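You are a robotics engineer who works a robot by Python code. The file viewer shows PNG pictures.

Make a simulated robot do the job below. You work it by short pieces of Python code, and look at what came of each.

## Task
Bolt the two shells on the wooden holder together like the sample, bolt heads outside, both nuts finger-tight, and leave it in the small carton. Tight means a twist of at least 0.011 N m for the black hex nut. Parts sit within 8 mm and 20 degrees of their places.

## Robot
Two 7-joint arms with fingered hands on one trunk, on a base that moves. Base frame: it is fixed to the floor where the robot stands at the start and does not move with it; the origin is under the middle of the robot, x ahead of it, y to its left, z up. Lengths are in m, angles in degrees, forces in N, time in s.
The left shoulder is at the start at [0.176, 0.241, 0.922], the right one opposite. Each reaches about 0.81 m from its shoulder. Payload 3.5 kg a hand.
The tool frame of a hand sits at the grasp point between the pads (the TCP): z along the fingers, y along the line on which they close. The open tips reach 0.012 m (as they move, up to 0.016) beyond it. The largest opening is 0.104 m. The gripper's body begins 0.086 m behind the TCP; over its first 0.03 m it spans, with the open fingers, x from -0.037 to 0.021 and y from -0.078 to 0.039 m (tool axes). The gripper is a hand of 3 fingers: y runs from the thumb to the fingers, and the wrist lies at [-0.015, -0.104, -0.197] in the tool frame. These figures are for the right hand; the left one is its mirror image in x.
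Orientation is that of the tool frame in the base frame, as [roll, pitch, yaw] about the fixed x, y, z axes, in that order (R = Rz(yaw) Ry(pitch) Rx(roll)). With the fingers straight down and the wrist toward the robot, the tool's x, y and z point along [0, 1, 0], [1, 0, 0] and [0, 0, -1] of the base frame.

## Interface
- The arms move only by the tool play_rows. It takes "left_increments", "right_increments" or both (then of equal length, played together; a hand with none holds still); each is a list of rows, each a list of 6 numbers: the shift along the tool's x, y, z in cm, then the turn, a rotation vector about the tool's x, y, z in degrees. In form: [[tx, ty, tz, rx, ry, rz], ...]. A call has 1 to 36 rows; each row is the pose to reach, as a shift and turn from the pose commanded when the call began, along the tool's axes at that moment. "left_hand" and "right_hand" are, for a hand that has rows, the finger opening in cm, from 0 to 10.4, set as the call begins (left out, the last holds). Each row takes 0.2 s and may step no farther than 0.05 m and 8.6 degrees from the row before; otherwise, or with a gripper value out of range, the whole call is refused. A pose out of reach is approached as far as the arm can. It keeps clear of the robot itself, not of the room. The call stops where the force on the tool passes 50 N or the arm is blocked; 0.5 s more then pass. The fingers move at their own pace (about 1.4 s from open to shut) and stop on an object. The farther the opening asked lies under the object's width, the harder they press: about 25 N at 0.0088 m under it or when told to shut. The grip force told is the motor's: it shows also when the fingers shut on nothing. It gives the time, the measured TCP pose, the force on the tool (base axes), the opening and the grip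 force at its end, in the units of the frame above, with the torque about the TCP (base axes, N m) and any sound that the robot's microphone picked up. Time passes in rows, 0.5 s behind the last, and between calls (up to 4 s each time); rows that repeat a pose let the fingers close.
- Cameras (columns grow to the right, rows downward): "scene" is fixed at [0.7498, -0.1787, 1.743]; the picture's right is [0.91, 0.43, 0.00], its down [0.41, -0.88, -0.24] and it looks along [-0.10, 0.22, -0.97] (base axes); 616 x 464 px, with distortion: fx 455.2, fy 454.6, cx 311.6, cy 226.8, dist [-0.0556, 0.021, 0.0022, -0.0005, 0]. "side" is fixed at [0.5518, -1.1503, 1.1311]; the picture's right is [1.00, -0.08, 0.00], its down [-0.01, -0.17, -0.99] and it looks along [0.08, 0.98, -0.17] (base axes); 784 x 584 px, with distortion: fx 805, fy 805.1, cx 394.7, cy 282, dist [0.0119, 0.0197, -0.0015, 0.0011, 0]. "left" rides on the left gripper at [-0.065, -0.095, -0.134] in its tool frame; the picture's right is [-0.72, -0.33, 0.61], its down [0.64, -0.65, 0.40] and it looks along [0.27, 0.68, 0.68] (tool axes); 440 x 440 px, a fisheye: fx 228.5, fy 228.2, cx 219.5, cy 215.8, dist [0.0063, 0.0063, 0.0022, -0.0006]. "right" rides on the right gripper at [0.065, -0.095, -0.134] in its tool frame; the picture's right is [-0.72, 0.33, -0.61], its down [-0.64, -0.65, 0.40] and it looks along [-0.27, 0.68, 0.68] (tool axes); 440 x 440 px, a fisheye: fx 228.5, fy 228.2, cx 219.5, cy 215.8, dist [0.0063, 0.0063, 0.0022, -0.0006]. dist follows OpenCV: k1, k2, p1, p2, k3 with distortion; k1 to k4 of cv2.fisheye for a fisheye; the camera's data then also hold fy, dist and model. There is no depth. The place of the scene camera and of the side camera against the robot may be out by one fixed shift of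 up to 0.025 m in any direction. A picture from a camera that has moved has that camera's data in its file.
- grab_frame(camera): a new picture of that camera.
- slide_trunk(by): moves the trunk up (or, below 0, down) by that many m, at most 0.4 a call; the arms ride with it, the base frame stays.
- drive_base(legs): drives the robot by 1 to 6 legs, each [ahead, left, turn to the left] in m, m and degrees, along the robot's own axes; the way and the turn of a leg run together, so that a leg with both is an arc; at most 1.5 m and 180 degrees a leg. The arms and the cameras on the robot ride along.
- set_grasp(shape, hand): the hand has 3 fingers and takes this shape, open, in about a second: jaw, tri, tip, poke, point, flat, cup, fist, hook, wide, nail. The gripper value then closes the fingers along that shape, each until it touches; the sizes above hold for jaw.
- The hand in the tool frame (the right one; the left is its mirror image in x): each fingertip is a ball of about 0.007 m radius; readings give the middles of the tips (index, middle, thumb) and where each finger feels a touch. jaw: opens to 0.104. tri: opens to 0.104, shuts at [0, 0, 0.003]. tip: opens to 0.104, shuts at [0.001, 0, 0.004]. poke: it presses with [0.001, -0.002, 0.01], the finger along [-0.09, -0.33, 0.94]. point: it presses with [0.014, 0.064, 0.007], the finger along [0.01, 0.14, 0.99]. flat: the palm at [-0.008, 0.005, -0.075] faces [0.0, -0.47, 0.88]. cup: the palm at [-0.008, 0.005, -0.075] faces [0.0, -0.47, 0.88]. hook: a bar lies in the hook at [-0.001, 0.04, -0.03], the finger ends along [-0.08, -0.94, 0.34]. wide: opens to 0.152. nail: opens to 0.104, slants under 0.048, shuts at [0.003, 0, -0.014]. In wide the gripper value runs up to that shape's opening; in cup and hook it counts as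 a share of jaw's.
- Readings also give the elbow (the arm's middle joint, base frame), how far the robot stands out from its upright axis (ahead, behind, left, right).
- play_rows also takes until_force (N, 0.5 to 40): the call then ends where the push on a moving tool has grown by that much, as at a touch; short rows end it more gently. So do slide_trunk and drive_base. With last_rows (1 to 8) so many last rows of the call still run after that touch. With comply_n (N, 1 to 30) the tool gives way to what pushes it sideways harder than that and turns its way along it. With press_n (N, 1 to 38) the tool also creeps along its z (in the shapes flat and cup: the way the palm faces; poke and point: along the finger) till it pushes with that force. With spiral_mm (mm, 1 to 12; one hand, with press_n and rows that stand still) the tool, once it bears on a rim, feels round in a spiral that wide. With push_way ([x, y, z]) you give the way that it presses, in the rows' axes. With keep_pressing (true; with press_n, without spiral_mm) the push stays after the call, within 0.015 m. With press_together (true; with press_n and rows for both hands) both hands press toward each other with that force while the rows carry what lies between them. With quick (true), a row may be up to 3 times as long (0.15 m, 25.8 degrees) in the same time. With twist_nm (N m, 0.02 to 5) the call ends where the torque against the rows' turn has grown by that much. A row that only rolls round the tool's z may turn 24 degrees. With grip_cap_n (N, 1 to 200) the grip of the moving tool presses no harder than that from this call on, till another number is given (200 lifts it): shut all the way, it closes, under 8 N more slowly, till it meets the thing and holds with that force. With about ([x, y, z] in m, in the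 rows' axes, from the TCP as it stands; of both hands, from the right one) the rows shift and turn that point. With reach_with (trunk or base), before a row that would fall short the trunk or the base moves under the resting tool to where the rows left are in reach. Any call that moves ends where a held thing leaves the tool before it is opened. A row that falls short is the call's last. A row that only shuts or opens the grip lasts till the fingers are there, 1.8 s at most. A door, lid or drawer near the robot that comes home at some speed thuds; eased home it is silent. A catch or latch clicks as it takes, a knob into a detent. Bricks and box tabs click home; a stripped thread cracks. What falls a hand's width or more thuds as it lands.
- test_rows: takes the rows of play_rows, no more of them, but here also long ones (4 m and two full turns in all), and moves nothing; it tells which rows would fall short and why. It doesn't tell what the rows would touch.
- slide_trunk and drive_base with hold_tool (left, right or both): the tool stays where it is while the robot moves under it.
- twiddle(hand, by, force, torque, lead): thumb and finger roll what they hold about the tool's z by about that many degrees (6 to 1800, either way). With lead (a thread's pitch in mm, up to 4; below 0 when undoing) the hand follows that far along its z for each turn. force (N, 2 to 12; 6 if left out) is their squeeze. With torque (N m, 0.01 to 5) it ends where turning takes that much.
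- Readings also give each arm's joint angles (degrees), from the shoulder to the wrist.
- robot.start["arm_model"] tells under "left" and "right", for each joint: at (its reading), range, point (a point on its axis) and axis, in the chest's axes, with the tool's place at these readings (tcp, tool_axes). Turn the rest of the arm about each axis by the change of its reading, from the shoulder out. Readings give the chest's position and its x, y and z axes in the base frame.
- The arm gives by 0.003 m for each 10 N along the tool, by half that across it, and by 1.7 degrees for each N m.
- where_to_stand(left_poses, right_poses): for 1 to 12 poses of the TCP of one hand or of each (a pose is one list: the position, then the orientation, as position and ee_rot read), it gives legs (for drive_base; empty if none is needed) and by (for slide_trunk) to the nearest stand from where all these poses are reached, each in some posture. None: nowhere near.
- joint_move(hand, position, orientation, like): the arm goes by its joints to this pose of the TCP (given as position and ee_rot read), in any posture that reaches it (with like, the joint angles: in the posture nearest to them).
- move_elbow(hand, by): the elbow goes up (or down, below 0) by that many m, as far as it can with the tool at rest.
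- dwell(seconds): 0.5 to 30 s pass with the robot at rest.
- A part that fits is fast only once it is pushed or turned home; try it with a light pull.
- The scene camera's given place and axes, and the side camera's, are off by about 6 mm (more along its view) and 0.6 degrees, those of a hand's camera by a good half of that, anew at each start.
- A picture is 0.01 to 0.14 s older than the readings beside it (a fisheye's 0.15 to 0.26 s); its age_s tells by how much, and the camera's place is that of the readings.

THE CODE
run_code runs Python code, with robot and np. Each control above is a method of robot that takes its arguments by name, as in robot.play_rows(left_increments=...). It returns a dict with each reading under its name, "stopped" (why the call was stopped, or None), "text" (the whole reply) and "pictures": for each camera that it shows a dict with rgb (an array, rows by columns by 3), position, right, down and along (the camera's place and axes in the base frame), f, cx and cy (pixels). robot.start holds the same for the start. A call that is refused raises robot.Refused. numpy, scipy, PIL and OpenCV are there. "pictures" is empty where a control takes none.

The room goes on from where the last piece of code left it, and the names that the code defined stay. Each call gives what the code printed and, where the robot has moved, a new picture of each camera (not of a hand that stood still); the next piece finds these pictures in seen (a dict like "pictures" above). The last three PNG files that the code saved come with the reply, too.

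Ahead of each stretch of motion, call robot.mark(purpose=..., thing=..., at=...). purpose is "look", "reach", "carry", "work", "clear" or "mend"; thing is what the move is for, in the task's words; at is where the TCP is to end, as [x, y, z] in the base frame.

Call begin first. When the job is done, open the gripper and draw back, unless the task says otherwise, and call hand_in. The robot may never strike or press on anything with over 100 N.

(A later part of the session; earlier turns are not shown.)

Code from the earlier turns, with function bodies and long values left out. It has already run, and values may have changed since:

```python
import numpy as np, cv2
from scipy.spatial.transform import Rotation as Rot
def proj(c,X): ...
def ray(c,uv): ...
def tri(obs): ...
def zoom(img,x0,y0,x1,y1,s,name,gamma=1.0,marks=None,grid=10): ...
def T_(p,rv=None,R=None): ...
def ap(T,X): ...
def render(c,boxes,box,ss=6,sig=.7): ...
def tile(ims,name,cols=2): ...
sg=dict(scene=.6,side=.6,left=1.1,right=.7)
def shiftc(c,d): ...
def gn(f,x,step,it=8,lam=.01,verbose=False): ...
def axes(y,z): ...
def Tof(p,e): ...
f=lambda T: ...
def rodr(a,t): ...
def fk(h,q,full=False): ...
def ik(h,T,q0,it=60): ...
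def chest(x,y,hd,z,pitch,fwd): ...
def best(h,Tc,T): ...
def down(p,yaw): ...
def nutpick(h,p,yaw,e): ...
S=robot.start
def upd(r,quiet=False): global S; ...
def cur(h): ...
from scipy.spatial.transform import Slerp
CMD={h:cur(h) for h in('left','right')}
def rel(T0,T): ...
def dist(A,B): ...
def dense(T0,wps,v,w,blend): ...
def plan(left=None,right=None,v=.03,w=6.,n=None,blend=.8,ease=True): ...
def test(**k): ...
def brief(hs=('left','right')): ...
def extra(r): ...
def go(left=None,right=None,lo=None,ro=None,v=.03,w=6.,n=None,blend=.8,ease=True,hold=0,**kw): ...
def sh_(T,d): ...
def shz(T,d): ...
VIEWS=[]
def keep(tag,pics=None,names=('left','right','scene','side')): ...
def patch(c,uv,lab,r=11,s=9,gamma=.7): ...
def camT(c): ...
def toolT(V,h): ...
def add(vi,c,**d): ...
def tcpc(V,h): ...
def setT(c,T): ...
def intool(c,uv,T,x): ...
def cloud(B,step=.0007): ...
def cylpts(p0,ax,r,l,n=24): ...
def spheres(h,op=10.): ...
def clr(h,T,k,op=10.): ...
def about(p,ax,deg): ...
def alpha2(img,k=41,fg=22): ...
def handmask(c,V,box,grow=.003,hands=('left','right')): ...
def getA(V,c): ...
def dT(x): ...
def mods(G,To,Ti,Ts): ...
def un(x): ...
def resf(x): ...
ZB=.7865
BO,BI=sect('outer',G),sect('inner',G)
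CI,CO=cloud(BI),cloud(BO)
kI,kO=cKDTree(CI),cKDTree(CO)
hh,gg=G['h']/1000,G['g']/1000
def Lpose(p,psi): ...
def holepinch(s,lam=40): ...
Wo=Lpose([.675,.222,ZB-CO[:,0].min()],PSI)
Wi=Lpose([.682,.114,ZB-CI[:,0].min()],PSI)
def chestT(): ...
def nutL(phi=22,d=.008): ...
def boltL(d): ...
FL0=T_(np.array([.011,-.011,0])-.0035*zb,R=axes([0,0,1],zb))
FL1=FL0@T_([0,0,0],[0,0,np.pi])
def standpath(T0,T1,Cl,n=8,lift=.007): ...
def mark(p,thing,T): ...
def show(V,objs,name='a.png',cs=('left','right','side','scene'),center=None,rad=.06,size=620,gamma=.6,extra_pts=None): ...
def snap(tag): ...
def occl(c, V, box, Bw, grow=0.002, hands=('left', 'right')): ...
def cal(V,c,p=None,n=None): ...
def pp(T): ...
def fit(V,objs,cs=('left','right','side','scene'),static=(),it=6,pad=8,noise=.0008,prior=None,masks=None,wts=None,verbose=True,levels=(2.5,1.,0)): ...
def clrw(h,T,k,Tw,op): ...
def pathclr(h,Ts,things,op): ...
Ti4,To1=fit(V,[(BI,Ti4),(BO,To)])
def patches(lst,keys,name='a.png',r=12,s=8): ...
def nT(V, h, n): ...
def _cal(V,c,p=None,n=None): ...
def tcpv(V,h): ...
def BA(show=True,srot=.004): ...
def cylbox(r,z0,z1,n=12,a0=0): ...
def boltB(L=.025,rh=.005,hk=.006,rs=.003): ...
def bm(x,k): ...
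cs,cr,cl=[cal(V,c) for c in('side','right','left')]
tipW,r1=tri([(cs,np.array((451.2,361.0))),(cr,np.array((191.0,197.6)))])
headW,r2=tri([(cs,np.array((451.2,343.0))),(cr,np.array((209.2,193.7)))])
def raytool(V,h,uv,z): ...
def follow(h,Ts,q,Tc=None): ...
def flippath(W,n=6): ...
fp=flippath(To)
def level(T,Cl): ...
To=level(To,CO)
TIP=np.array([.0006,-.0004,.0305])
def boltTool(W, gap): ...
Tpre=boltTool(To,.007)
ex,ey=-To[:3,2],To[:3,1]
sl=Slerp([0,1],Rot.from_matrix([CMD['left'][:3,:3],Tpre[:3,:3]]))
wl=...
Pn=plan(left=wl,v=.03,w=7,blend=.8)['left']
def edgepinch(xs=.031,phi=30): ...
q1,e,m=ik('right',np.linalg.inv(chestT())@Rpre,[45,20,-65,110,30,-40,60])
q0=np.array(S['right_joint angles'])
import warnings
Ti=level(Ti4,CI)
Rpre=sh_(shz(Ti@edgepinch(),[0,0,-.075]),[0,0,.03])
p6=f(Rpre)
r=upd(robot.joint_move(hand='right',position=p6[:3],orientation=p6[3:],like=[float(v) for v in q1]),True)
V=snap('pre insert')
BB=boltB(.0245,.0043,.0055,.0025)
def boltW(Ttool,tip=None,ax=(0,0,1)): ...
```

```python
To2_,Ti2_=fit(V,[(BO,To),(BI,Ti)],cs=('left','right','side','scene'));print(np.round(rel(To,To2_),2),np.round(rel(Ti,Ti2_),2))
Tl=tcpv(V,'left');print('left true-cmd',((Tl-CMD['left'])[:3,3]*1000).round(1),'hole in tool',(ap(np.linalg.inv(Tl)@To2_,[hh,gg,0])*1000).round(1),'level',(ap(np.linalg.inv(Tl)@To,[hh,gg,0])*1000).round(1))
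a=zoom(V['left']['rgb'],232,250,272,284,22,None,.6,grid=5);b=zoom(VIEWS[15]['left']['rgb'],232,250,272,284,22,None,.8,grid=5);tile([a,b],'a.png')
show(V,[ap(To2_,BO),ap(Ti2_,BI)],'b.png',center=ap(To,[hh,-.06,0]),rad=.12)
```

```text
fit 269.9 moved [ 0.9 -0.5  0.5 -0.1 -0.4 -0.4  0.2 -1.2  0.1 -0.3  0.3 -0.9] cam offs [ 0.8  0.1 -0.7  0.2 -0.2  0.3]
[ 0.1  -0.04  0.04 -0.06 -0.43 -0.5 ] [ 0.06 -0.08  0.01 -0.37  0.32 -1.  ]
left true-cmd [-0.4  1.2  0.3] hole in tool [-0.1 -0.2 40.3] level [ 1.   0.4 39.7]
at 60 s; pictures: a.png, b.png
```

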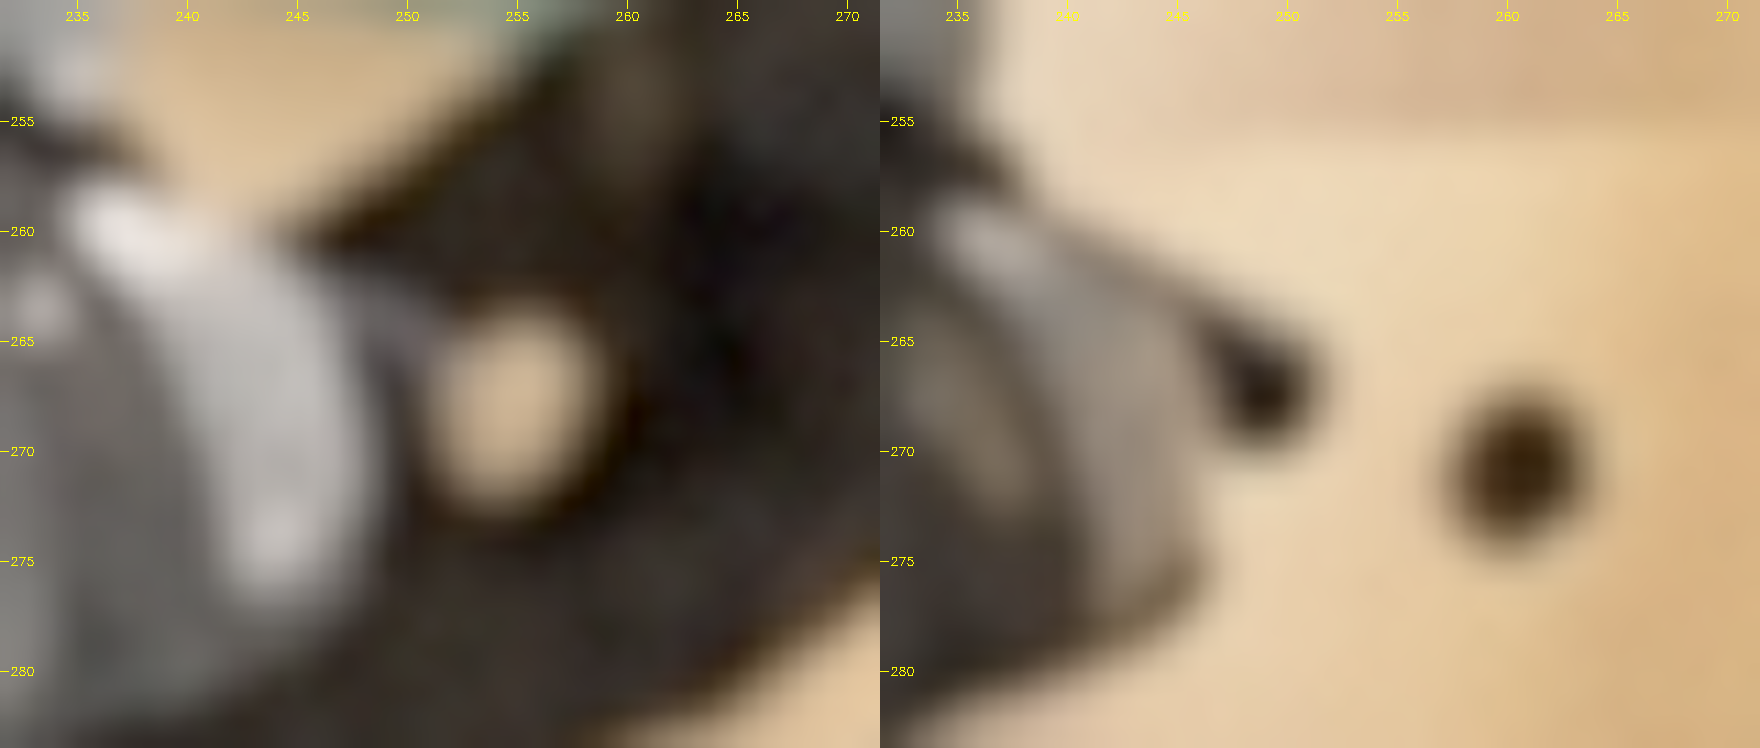

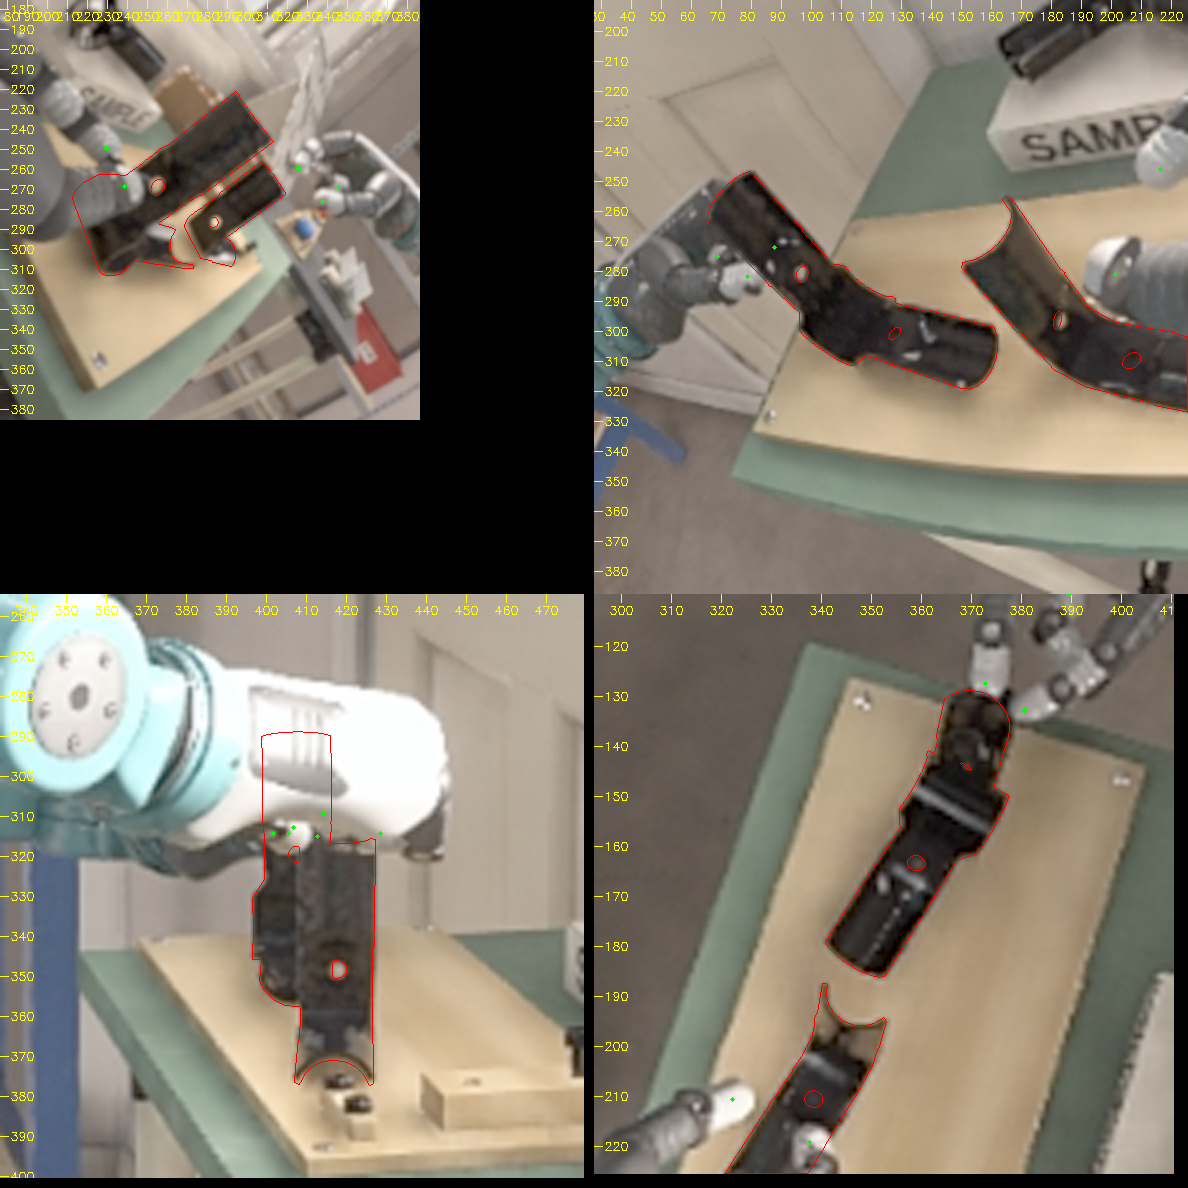

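```python
To=level(To2_,CO)
print(raytool(V,'left',(254.9,268.0),40.3))
T=shz(CMD['left'],[0,0,.0135]);mark('work','bolt',T)
go(left=T,n=5,hold=1)
V=snap('tip in')
To3,=fit(V,[(BO,To2_)],static=[ap(Ti2_,BI)]);print(np.round(rel(To2_,To3),2))
show(V,[ap(To3,BO)],center=ap(To,[hh,.008,0]),rad=.03,gamma=.5)
```

```text
[-0.3  0.9 40.3]
t 61.5
  + left_touch : [[-0.0017, 0.0043, 0.0043], None, [-0.0009, -0.005, 0.0035]]
  + left joints allow a turn about the tool's z of : [90.0, -190.0]
left pos [0.6803, 0.2541, 0.8311] rot [-84.6, 89.7, 179.0] F [0.1, 0.5, 0.4] M [0.0, -0.01, -0.02] open 0.0065 grip 9.8 
   tips [[-0.0003, 0.0092, 0.0048], [0.0086, -0.0027, -0.0593], [-0.0013, -0.011, 0.0029]] q [-4.9, 16.4, 10.4, 98.6, 110.9, -55.1, -4.3] err(tool mm,deg) [ 0.8 -0.6 -1.2  0.2 -0.  -0.3]
tip in 17 left cam-cmd [-1.5  2.1 -1.5] read-cmd [-0.5  1.3 -0.8] rot [ 0.3 -0.  -0.3]
tip in 17 right cam-cmd [-0.2  1.3 -0.9] read-cmd [-0.2  0.   0.3] rot [ 0.1 -0.  -0.1]
fit 218.1 moved [-0.1 -6.2  0.1 -0.5 -0.2  0.1] cam offs [ 1.5  0.3  0.3  0.1 -0.4 -0.1]
[-0.02 -0.62 -0.01 -0.53 -0.19  0.06]
at 62 s; pictures: scene, left, side, a.png
```

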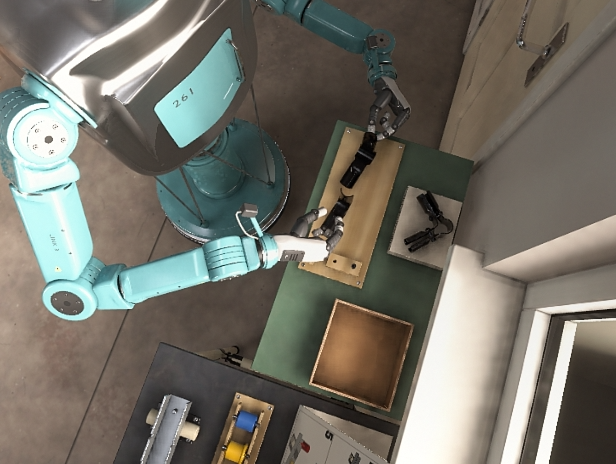

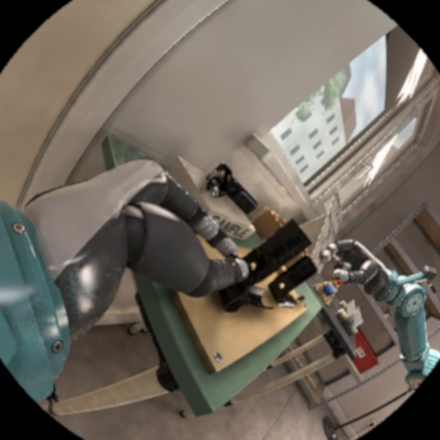

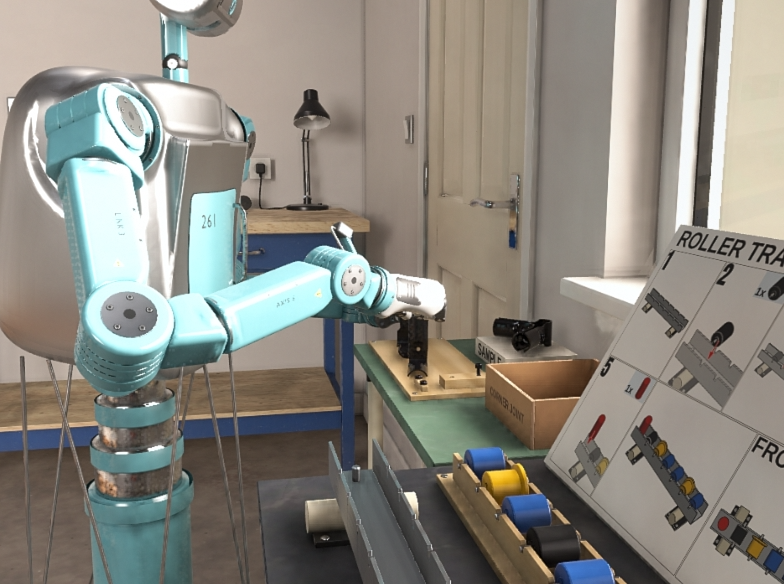

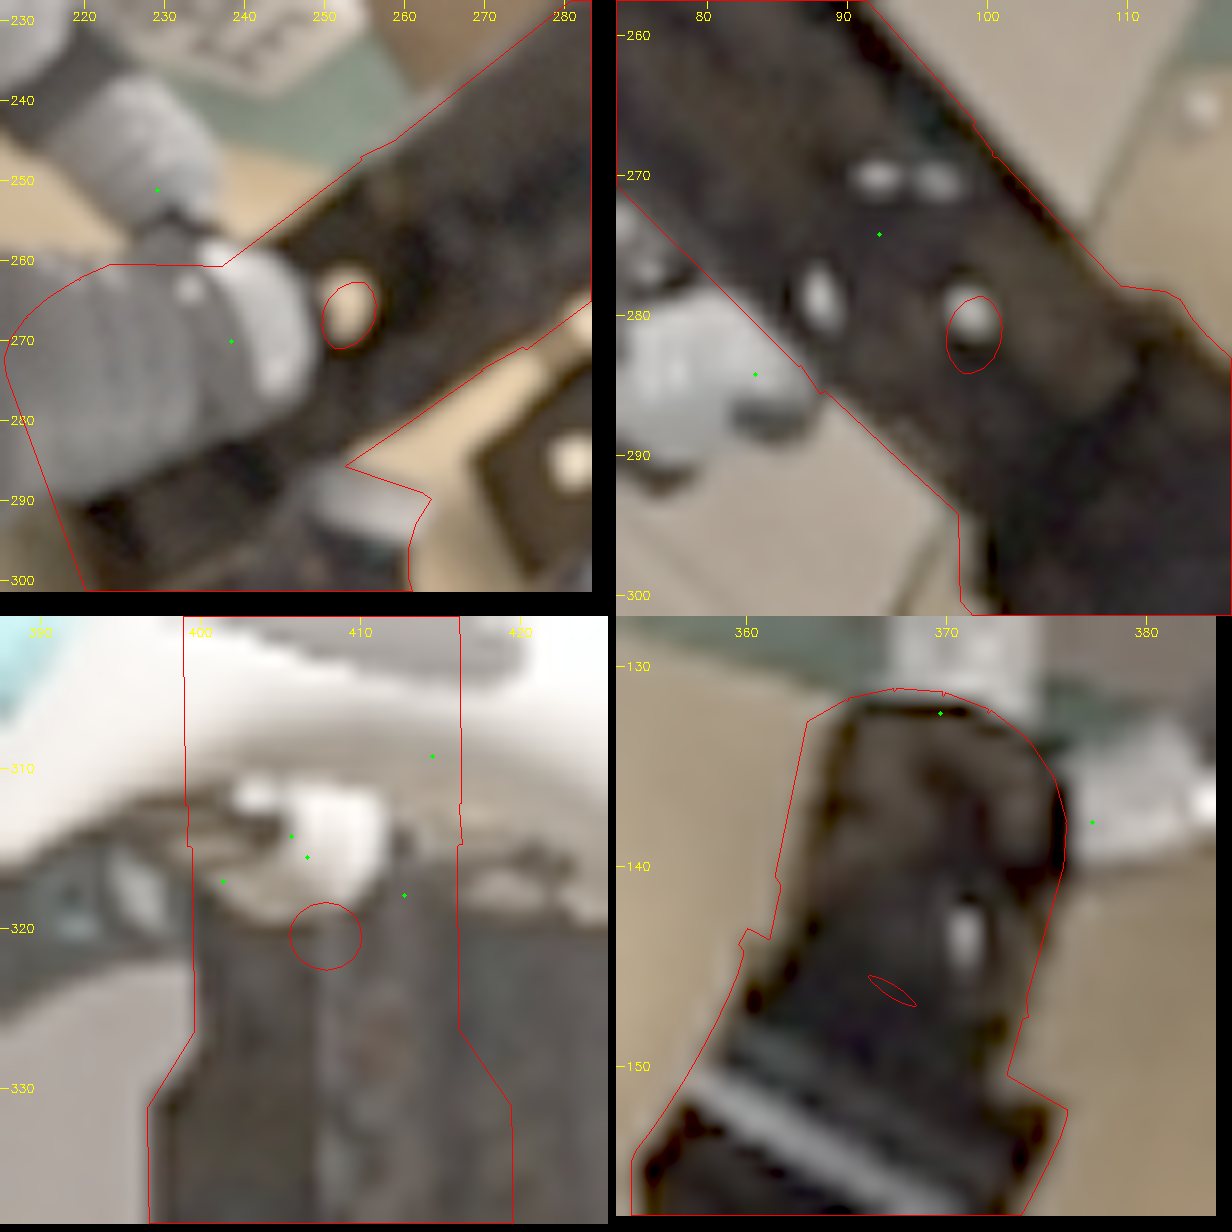

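```python
def enh(img,x0,y0,x1,y1,s,lo=10,hi=130,marks=None):
    im=np.clip((img.astype(np.float32)-lo)/(hi-lo),0,1);return zoom((im*255).astype(np.uint8),x0,y0,x1,y1,s,None,.8,marks=marks,grid=5)
tile([enh(VIEWS[16]['left']['rgb'],238,253,268,279,20),enh(V['left']['rgb'],238,253,268,279,20),enh(VIEWS[16]['right']['rgb'],84,268,114,294,20),enh(V['right']['rgb'],84,268,114,294,20)],'a.png')
```

```text
at 62 s; pictures: a.png
```

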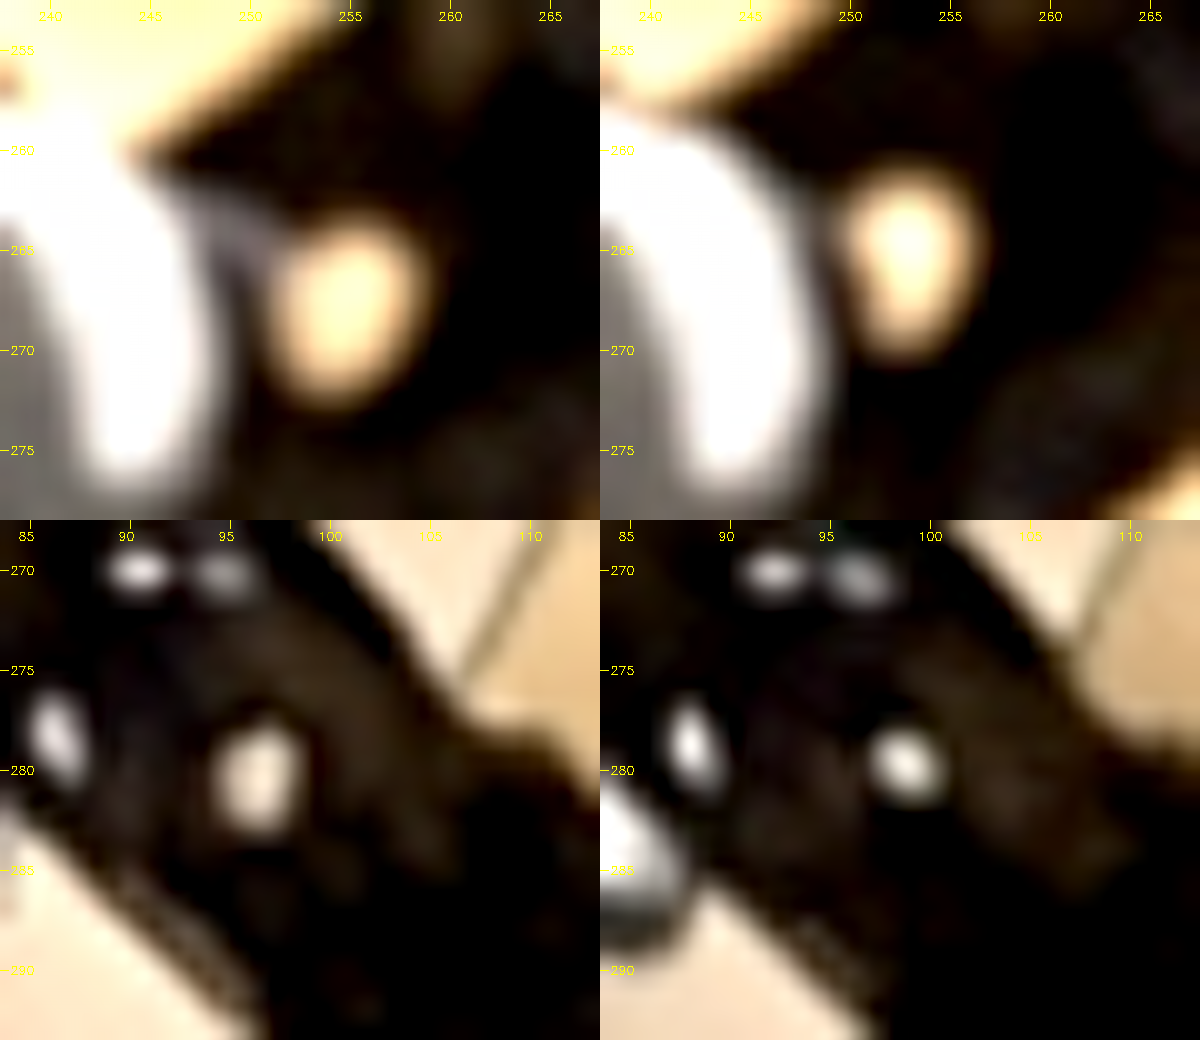

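```python
def holefit(V,W,cs,s=1,tip0=None,Rb=None,r=7,rs=.0026,fixd=None,name='a.png'):
    # fits the see-through patch of the hole; returns tip offset from the hole's centre in shell axes (mm)
    Bx=BO if s>0 else BI;hc=np.array([hh,s*gg,0]);near=np.linalg.norm(Bx.mean(1)-hc,axis=1)<.02;Bw=ap(W,Bx[near]);dat=[]
    for cn in cs:
        c=cal(V,cn);u=proj(c,ap(W,hc))[0];b=(int(u[0]-r),int(u[1]-r),int(u[0]+r+2),int(u[1]+r+2));g=V[cn]['rgb'][b[1]:b[3],b[0]:b[2]].astype(float).mean(2)
        yy,xx=np.mgrid[b[1]:b[3],b[0]:b[2]];Wt=(np.hypot(xx-u[0],yy-u[1])<r-.5)*handmask(c,V,b,-.0012,hands=[cn] if cn in('left','right') else []);dat.append((cn,c,b,g,Wt))
    def mod(x):
        M=[Bw]
        if tip0 is not None:M.append(ap(W,ap(T_(hc+x[-3:]*.001,R=Rb),cylbox(rs,-.012,0))))
        return M
    def f_(x,ims=False):
        o=[];I=[]
        for i,(cn,c,b,g,Wt) in enumerate(dat):
            m=1-render(shiftc(c,x[3*i:3*i+2]),mod(x),b,10,sg[cn]);p=25+x[3*i+2]*100*m;o.append(((p-g)/100*Wt).ravel());I.append(np.c_[g,p,g*Wt])
            o.append(x[3*i:3*i+2]*.1);o.append([(x[3*i+2]-1.6)*.3])
        if tip0 is not None:o.append([(x[-2]-tip0[1])*.5]);o.append((x[-3:]-tip0)*.02)
        return I if ims else np.concatenate(o)
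    x=np.r_[np.tile([0,0,1.6],len(cs)),tip0 if tip0 is not None else []];x,rr=gn(f_,x,np.ones(len(x))*.25,15);print('holefit',(rr**2).sum().round(2),x.round(2))
    if name:tile([cv2.resize(np.clip(i,0,255).astype(np.uint8),None,fx=14,fy=14,interpolation=cv2.INTER_CUBIC)[...,None].repeat(3,2) for i in f_(x,True)],name,1)
    return x
x16=holefit(VIEWS[16],To2_,('left','right'),name='b.png')
Rb=axes([0,0,-1],[0,-1,0])
for t0 in([-2.5,1,0],[-4,1,2],[-1.5,1,2]):x=holefit(V,To3,('left','right'),tip0=np.array(t0,float),Rb=Rb)
```

```text
holefit 5.05 [-0.69 -1.37  1.02 -0.44 -0.43  0.71]
holefit 9.34 [-1.32 -0.83  1.38 -0.73 -0.22  1.06 -2.31  0.8   0.72]
holefit 9.33 [-1.32 -0.85  1.39 -0.75 -0.18  1.16 -2.36  0.71  0.63]
holefit 9.31 [-1.33 -0.83  1.4  -0.75 -0.19  1.16 -2.33  0.66  0.6 ]
at 62 s; pictures: b.png, a.png
```

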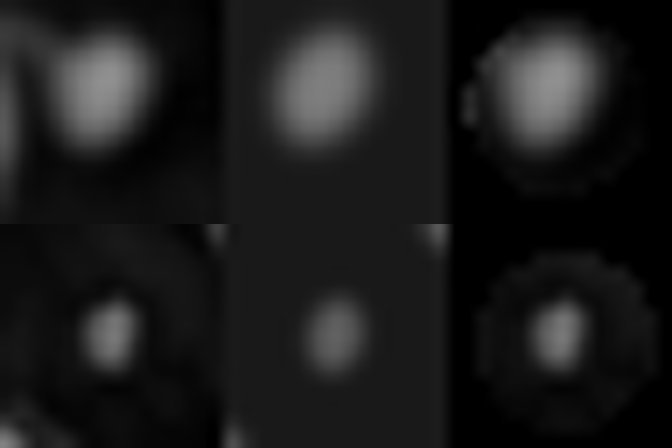

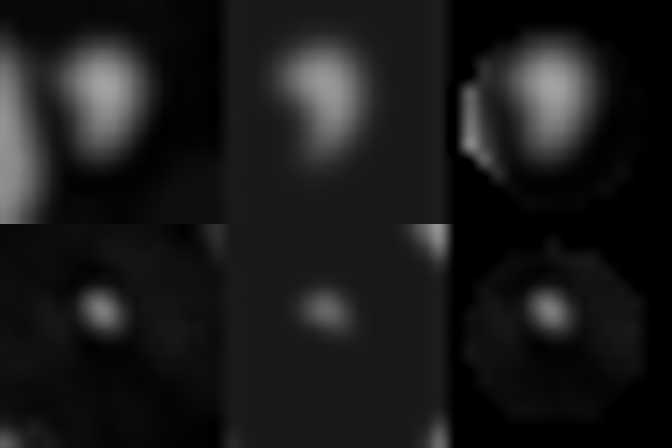

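```python
T=shz(CMD['left'],[-.0026,.0007,-.0006]);mark('mend','bolt',T)
go(left=[shz(CMD['left'],[-.0008,.0002,-.0008]),T],n=2,ease=False,blend=0,hold=2)
V=snap('tip centred')
To3b,=fit(V,[(BO,To3)],static=[ap(Ti2_,BI)]);print(np.round(rel(To3,To3b),2))
x=holefit(V,To3b,('left','right'),tip0=np.array([0,1.5,0.]),Rb=Rb,name='b.png')
tile([enh(VIEWS[17]['left']['rgb'],238,253,268,279,20),enh(V['left']['rgb'],238,253,268,279,20),enh(VIEWS[17]['right']['rgb'],84,268,114,294,20),enh(V['right']['rgb'],84,268,114,294,20)],'a.png')
```

```text
t 62.4
  + left_mean force : [0.06, -0.49, -0.09]
  + left_touch : [[-0.0018, 0.0046, 0.004], None, [-0.0019, -0.0049, 0.003]]
  + right_mean force : [-0.2, -0.13, -0.02]
  + left joints allow a turn about the tool's z of : [90.0, -190.0]
left pos [0.6814, 0.2528, 0.835] rot [-84.6, 89.7, 179.0] F [0.1, 0.4, -0.8] M [0.04, -0.02, -0.01] open 0.0065 grip 9.7 
   tips [[-0.0003, 0.0092, 0.0048], [0.0086, -0.0027, -0.0593], [-0.0013, -0.011, 0.0029]] q [-4.7, 16.6, 10.3, 98.8, 110.7, -54.9, -3.7] err(tool mm,deg) [-0.5 -0.1  0.5  0.2 -0.  -0.3]
tip centred 18 left cam-cmd [ 0.4  0.8 -2. ] read-cmd [-0.1 -0.5  0.5] rot [ 0.3 -0.  -0.4]
tip centred 18 right cam-cmd [-0.2  1.3 -0.9] read-cmd [-0.3  0.   0.2] rot [ 0.1 -0.  -0.1]
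fit 209.2 moved [-0.5  0.1  0.1  0.2 -0.1  0.2] cam offs [ 0.3 -0.1  0.4  0.1 -0.3 -0.1]
[-0.05  0.    0.01  0.23 -0.12  0.18]
holefit 16.46 [-2.02 -1.24  1.41 -0.5  -1.02  0.41  1.13  1.38 -0.38]
at 62 s; pictures: scene, side, b.png, a.png
```

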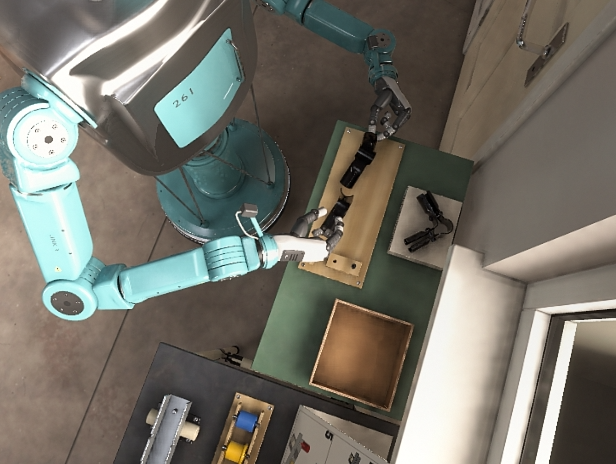

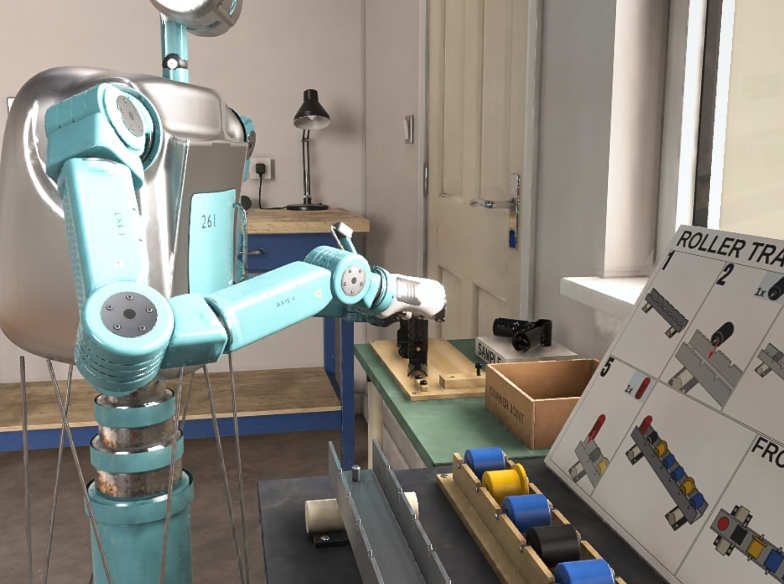

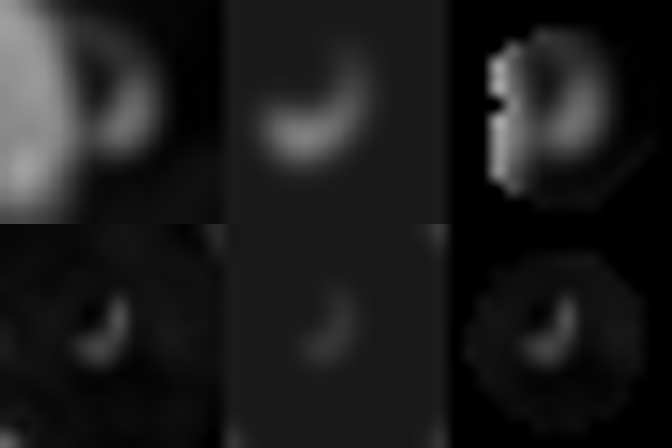

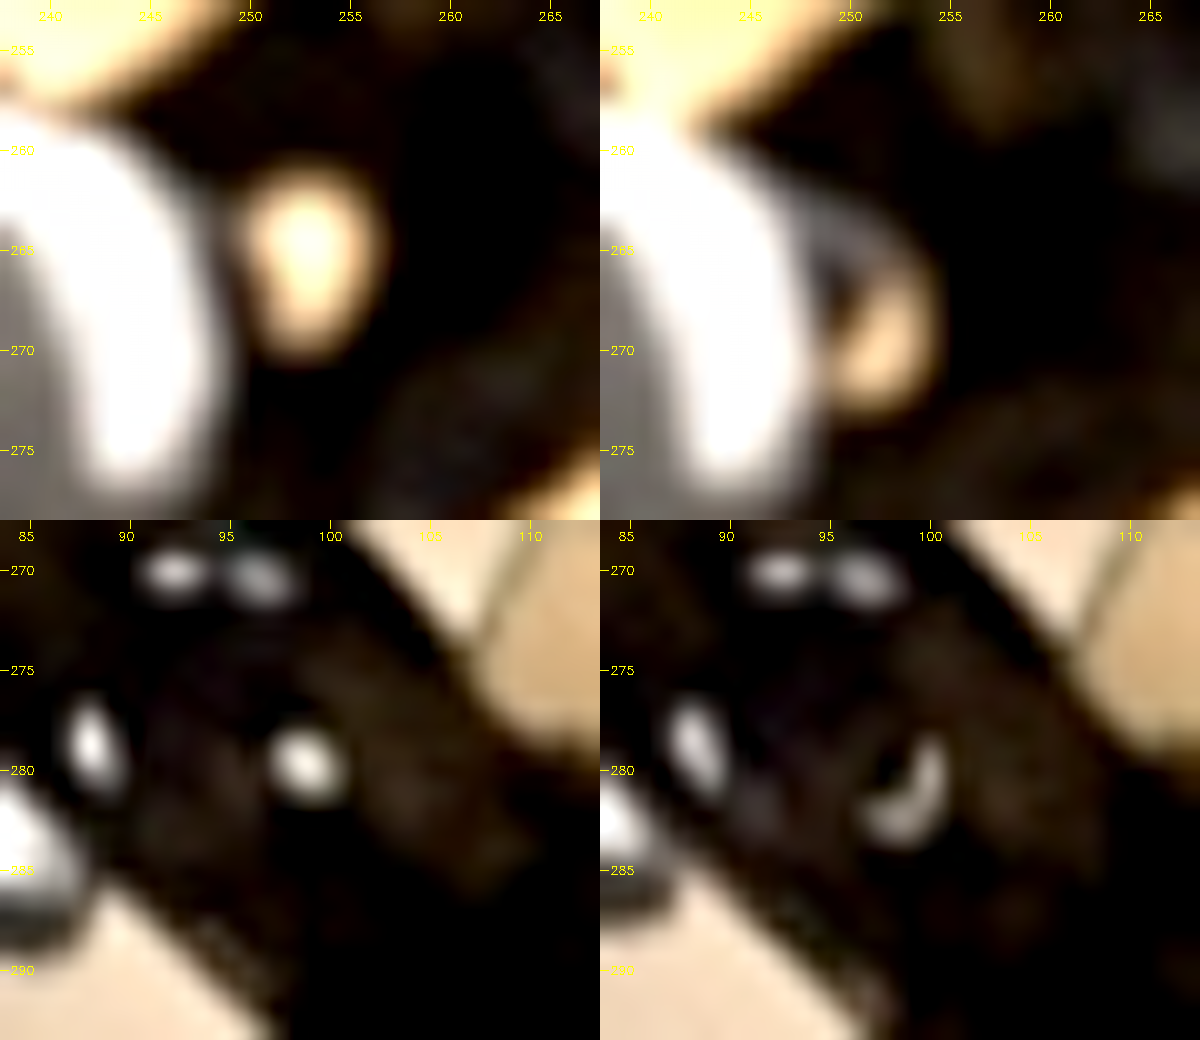

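```python
def reloff(V,W,pairs,p0,depth=None):
    # pairs: cam -> (uv of target, uv of tip); offset of the tip in the axes of W (mm)
    A=[];b=[]
    for cn,(u0,u1) in pairs.items():
        c=cal(V,cn);J=np.array([(proj(c,p0+W[:3,i]*.001)-proj(c,p0))[0] for i in range(3)]).T;A+=list(J);b+=list(np.array(u1)-u0);print(cn,J.round(2).tolist())
    if depth is not None:A.append([0,.5,0]);b.append(.5*depth)
    x=np.linalg.lstsq(np.array(A),np.array(b),rcond=None)[0];print('offset',x.round(2),'res',(np.array(A)@x-b).round(2));return x
reloff(V,To3b,dict(left=((250.3,268.4),(248.7,265.9)),right=((98.7,280.9),(97.5,279.9))),ap(To3b,[hh,gg,0]))
reloff(V,To3b,dict(left=((250.3,268.4),(248.7,265.9)),right=((98.7,280.9),(97.5,279.9))),ap(To3b,[hh,gg,0]),1.6)
tile([enh(V['left']['rgb'],242,259,260,277,36,10,170),enh(V['right']['rgb'],92,274,106,288,46,10,110)],'a.png')
```

```text
left [[0.89, -0.58, 0.45], [-0.64, -0.26, 0.92]]
right [[-0.45, -0.39, -0.39], [-0.44, -0.13, 0.58]]
offset [ 0.79  3.2  -1.03] res [-0.02  0.23 -0.01 -0.36]
left [[0.89, -0.58, 0.45], [-0.64, -0.26, 0.92]]
right [[-0.45, -0.39, -0.39], [-0.44, -0.13, 0.58]]
offset [ 0.72  2.62 -1.2 ] res [ 0.18  0.27  0.32 -0.35  0.51]
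at 62 s; pictures: a.png
```

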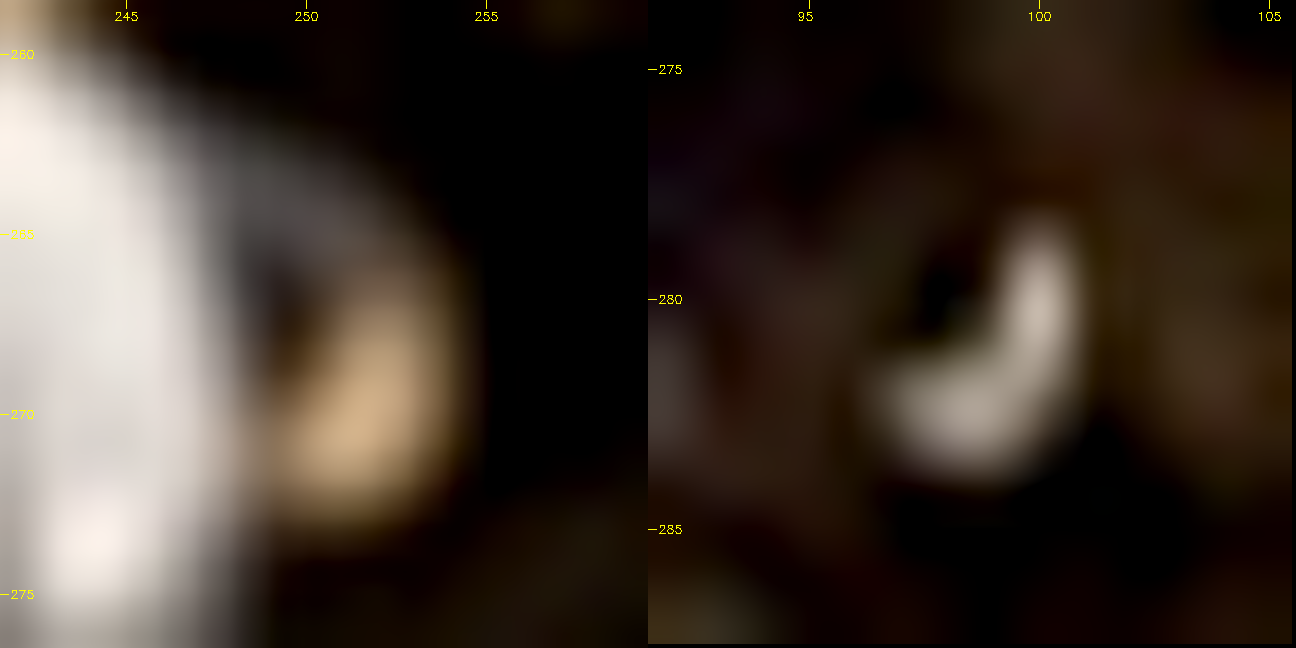

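```python
T1=shz(CMD['left'],[.0005,-.0008,0.0003]);T=shz(T1,[0,0,.007]);mark('work','bolt',T)
go(left=[T1,T],v=.002,w=1,blend=0,ease=False,hold=1)
V=snap('tip in 2')
To4,=fit(V,[(BO,To3b)],static=[ap(Ti2_,BI)]);print(np.round(rel(To3b,To4),2))
tile([enh(V['left']['rgb'],230,248,270,288,16,10,170),enh(V['right']['rgb'],84,264,118,298,19,5,110)],'a.png')
```

```text
t 63.5
  + left_touch : [[-0.0013, 0.0035, 0.0038], None, [-0.001, -0.0047, 0.002]]
  + left joints allow a turn about the tool's z of : [90.0, -190.0]
left pos [0.68, 0.2461, 0.8327] rot [-84.6, 89.7, 178.9] F [0.3, -0.5, -0.8] M [0.0, -0.03, -0.01] open 0.0065 grip 10.2 
   tips [[-0.0003, 0.0092, 0.0048], [0.0086, -0.0027, -0.0593], [-0.0013, -0.011, 0.0029]] q [-4.8, 16.0, 9.6, 99.4, 109.9, -54.2, -3.5] err(tool mm,deg) [ 1.3  0.1  0.1  0.3 -0.  -0.3]
tip in 2 19 left cam-cmd [-0.1  1.5 -1.6] read-cmd [ 0.1 -0.1 -1.3] rot [ 0.4 -0.  -0.3]
tip in 2 19 right cam-cmd [-0.2  1.2 -0.9] read-cmd [-0.2 -0.1  0.2] rot [ 0.1 -0.  -0.1]
fit 222.8 moved [-0.1 -0.1  0.2 -0.  -0.6  0.2] cam offs [ 0.7  0.2 -0.   0.  -0.3 -0.1]
[-0.01 -0.01  0.01 -0.03 -0.73  0.21]
at 64 s; pictures: scene, left, side, a.png
```

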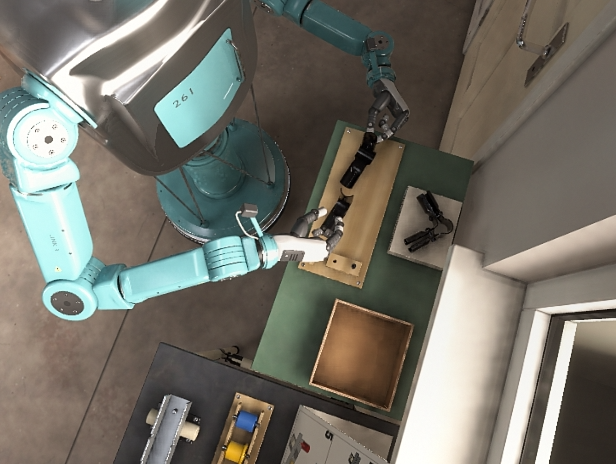

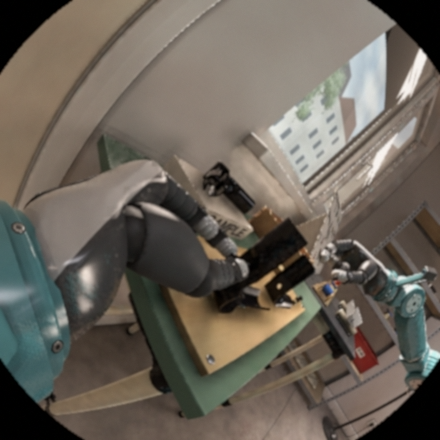

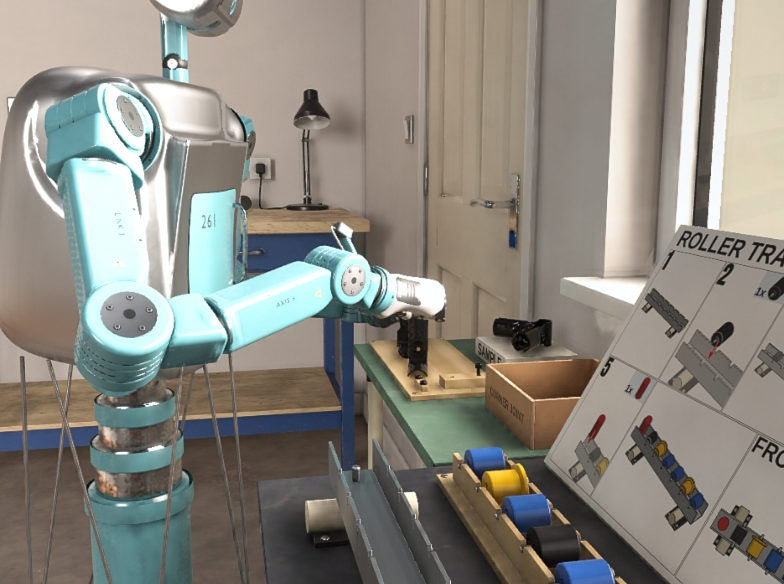

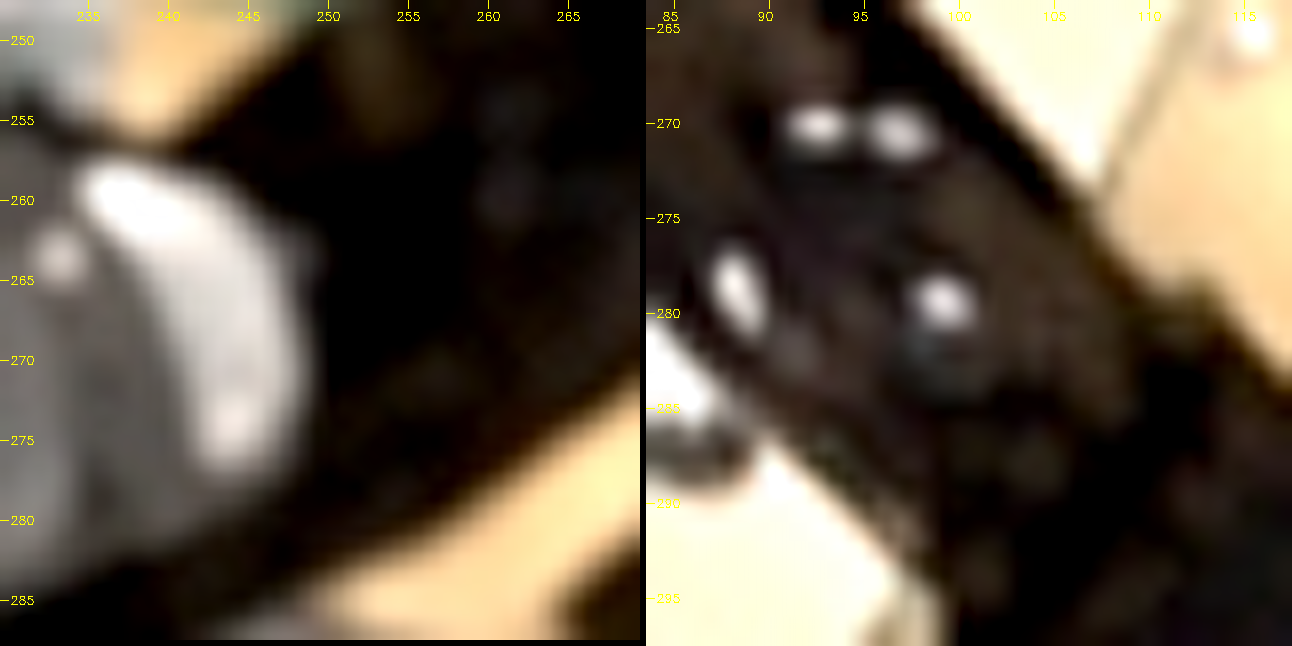

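```python
To=level(To4,CO);Ti=Ti2_
print('hole in tool',(ap(np.linalg.inv(tcpv(V,'left'))@To4,[hh,gg,0])*1000).round(1))
T=shz(CMD['left'],[-.0004,0.0002,.0125]);Tg=Ti@edgepinch(.031,30)
wr=[shz(Tg,[0,0,-.03]),Tg]
Pn=plan(right=wr,v=.015,blend=1)['right'];pathclr('right',Pn,[('inner',kI,Ti)],42)
mark('reach','inner shell',Tg)
go(left=T,right=wr,ro=4.2,v=.015,blend=1,hold=2)
V=snap('bolt home, at inner')
To5,Ti5=fit(V,[(BO,To4),(BI,Ti)]);print(np.round(rel(To4,To5),2),np.round(rel(Ti,Ti5),2))
print('pinch point in right tool',(ap(np.linalg.inv(tcpv(V,'right'))@Ti5,[.031,-gg,0])*1000).round(1),'hole in left tool',(ap(np.linalg.inv(tcpv(V,'left'))@To5,[hh,gg,0])*1000).round(1))
show(V,[ap(To5,BO),ap(Ti5,BI)],center=ap(To,[.02,-.055,0]),rad=.09,gamma=.55)
```

```text
hole in tool [ 1.  -1.7 26.8]
inner [50.1, 43.4, 37.0, 30.8, 24.8, 18.4, 11.3, 7.2, 6.7]
holder [83.2, 74.6, 64.5, 54.3, 44.3, 35.7, 28.5, 23.3, 20.7]
t 65.8
  + left_mean force : [0.04, 0.63, -0.27]
  + left_touch : [[-0.0016, 0.0044, 0.0042], None, [-0.0011, -0.0041, 0.0037]]
  + right_mean force : [-0.3, -0.02, 0.12]
  + left joints allow a turn about the tool's z of : [100.0, -190.0]
  + right joints allow a turn about the tool's z of : [150.0, -280.0]
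left pos [0.6794, 0.2342, 0.8336] rot [-84.6, 89.7, 179.0] F [0.2, 0.6, -1.1] M [-0.01, -0.03, -0.02] open 0.0065 grip 9.8 
   tips [[-0.0003, 0.0092, 0.0048], [0.0086, -0.0027, -0.0593], [-0.0013, -0.011, 0.0029]] q [-4.8, 15.1, 8.2, 100.4, 108.5, -52.8, -3.0] err(tool mm,deg) [ 0.8  0.6 -0.5  0.2 -0.  -0.3]
right pos [0.6796, 0.096, 0.816] rot [-179.1, -61.0, 82.3] F [-0.9, -0.4, 0.8] M [0.01, -0.02, -0.02] open 0.0418 grip 0.1 
   tips [[0.0, 0.028, 0.0052], [-0.0093, -0.0038, -0.0475], [0.0, -0.0283, 0.0028]] q [27.7, 27.4, -47.9, 106.6, 38.9, -30.5, 63.8] err(tool mm,deg) [ 0.  -0.2  0.3  0.1  0.   0.1]
bolt home, at inner 20 left cam-cmd [ 0.5  1.3 -0.4] read-cmd [ 0.6  0.5 -0.8] rot [ 0.3 -0.  -0.4]
bolt home, at inner 20 right cam-cmd [-0.7 -0.5  0.2] read-cmd [-0.1  0.3 -0.1] rot [ 0.  -0.  -0.1]
fit 285.0 moved [ 0.7 -1.1 -0.5 -0.3  1.   0.1  0.3 -0.3  0.3 -0.3 -0.4  0.3] cam offs [ 0.3 -0.   0.1 -0.2  0.1 -0.8]
[ 0.07 -0.11 -0.03 -0.36  1.15  0.09] [ 0.01 -0.05 -0.01 -0.4  -0.41  0.38]
pinch point in right tool [0.8 0.5 3.4] hole in left tool [ 1.9 -1.3 15. ]
at 66 s; pictures: scene, right, left, side, a.png
```

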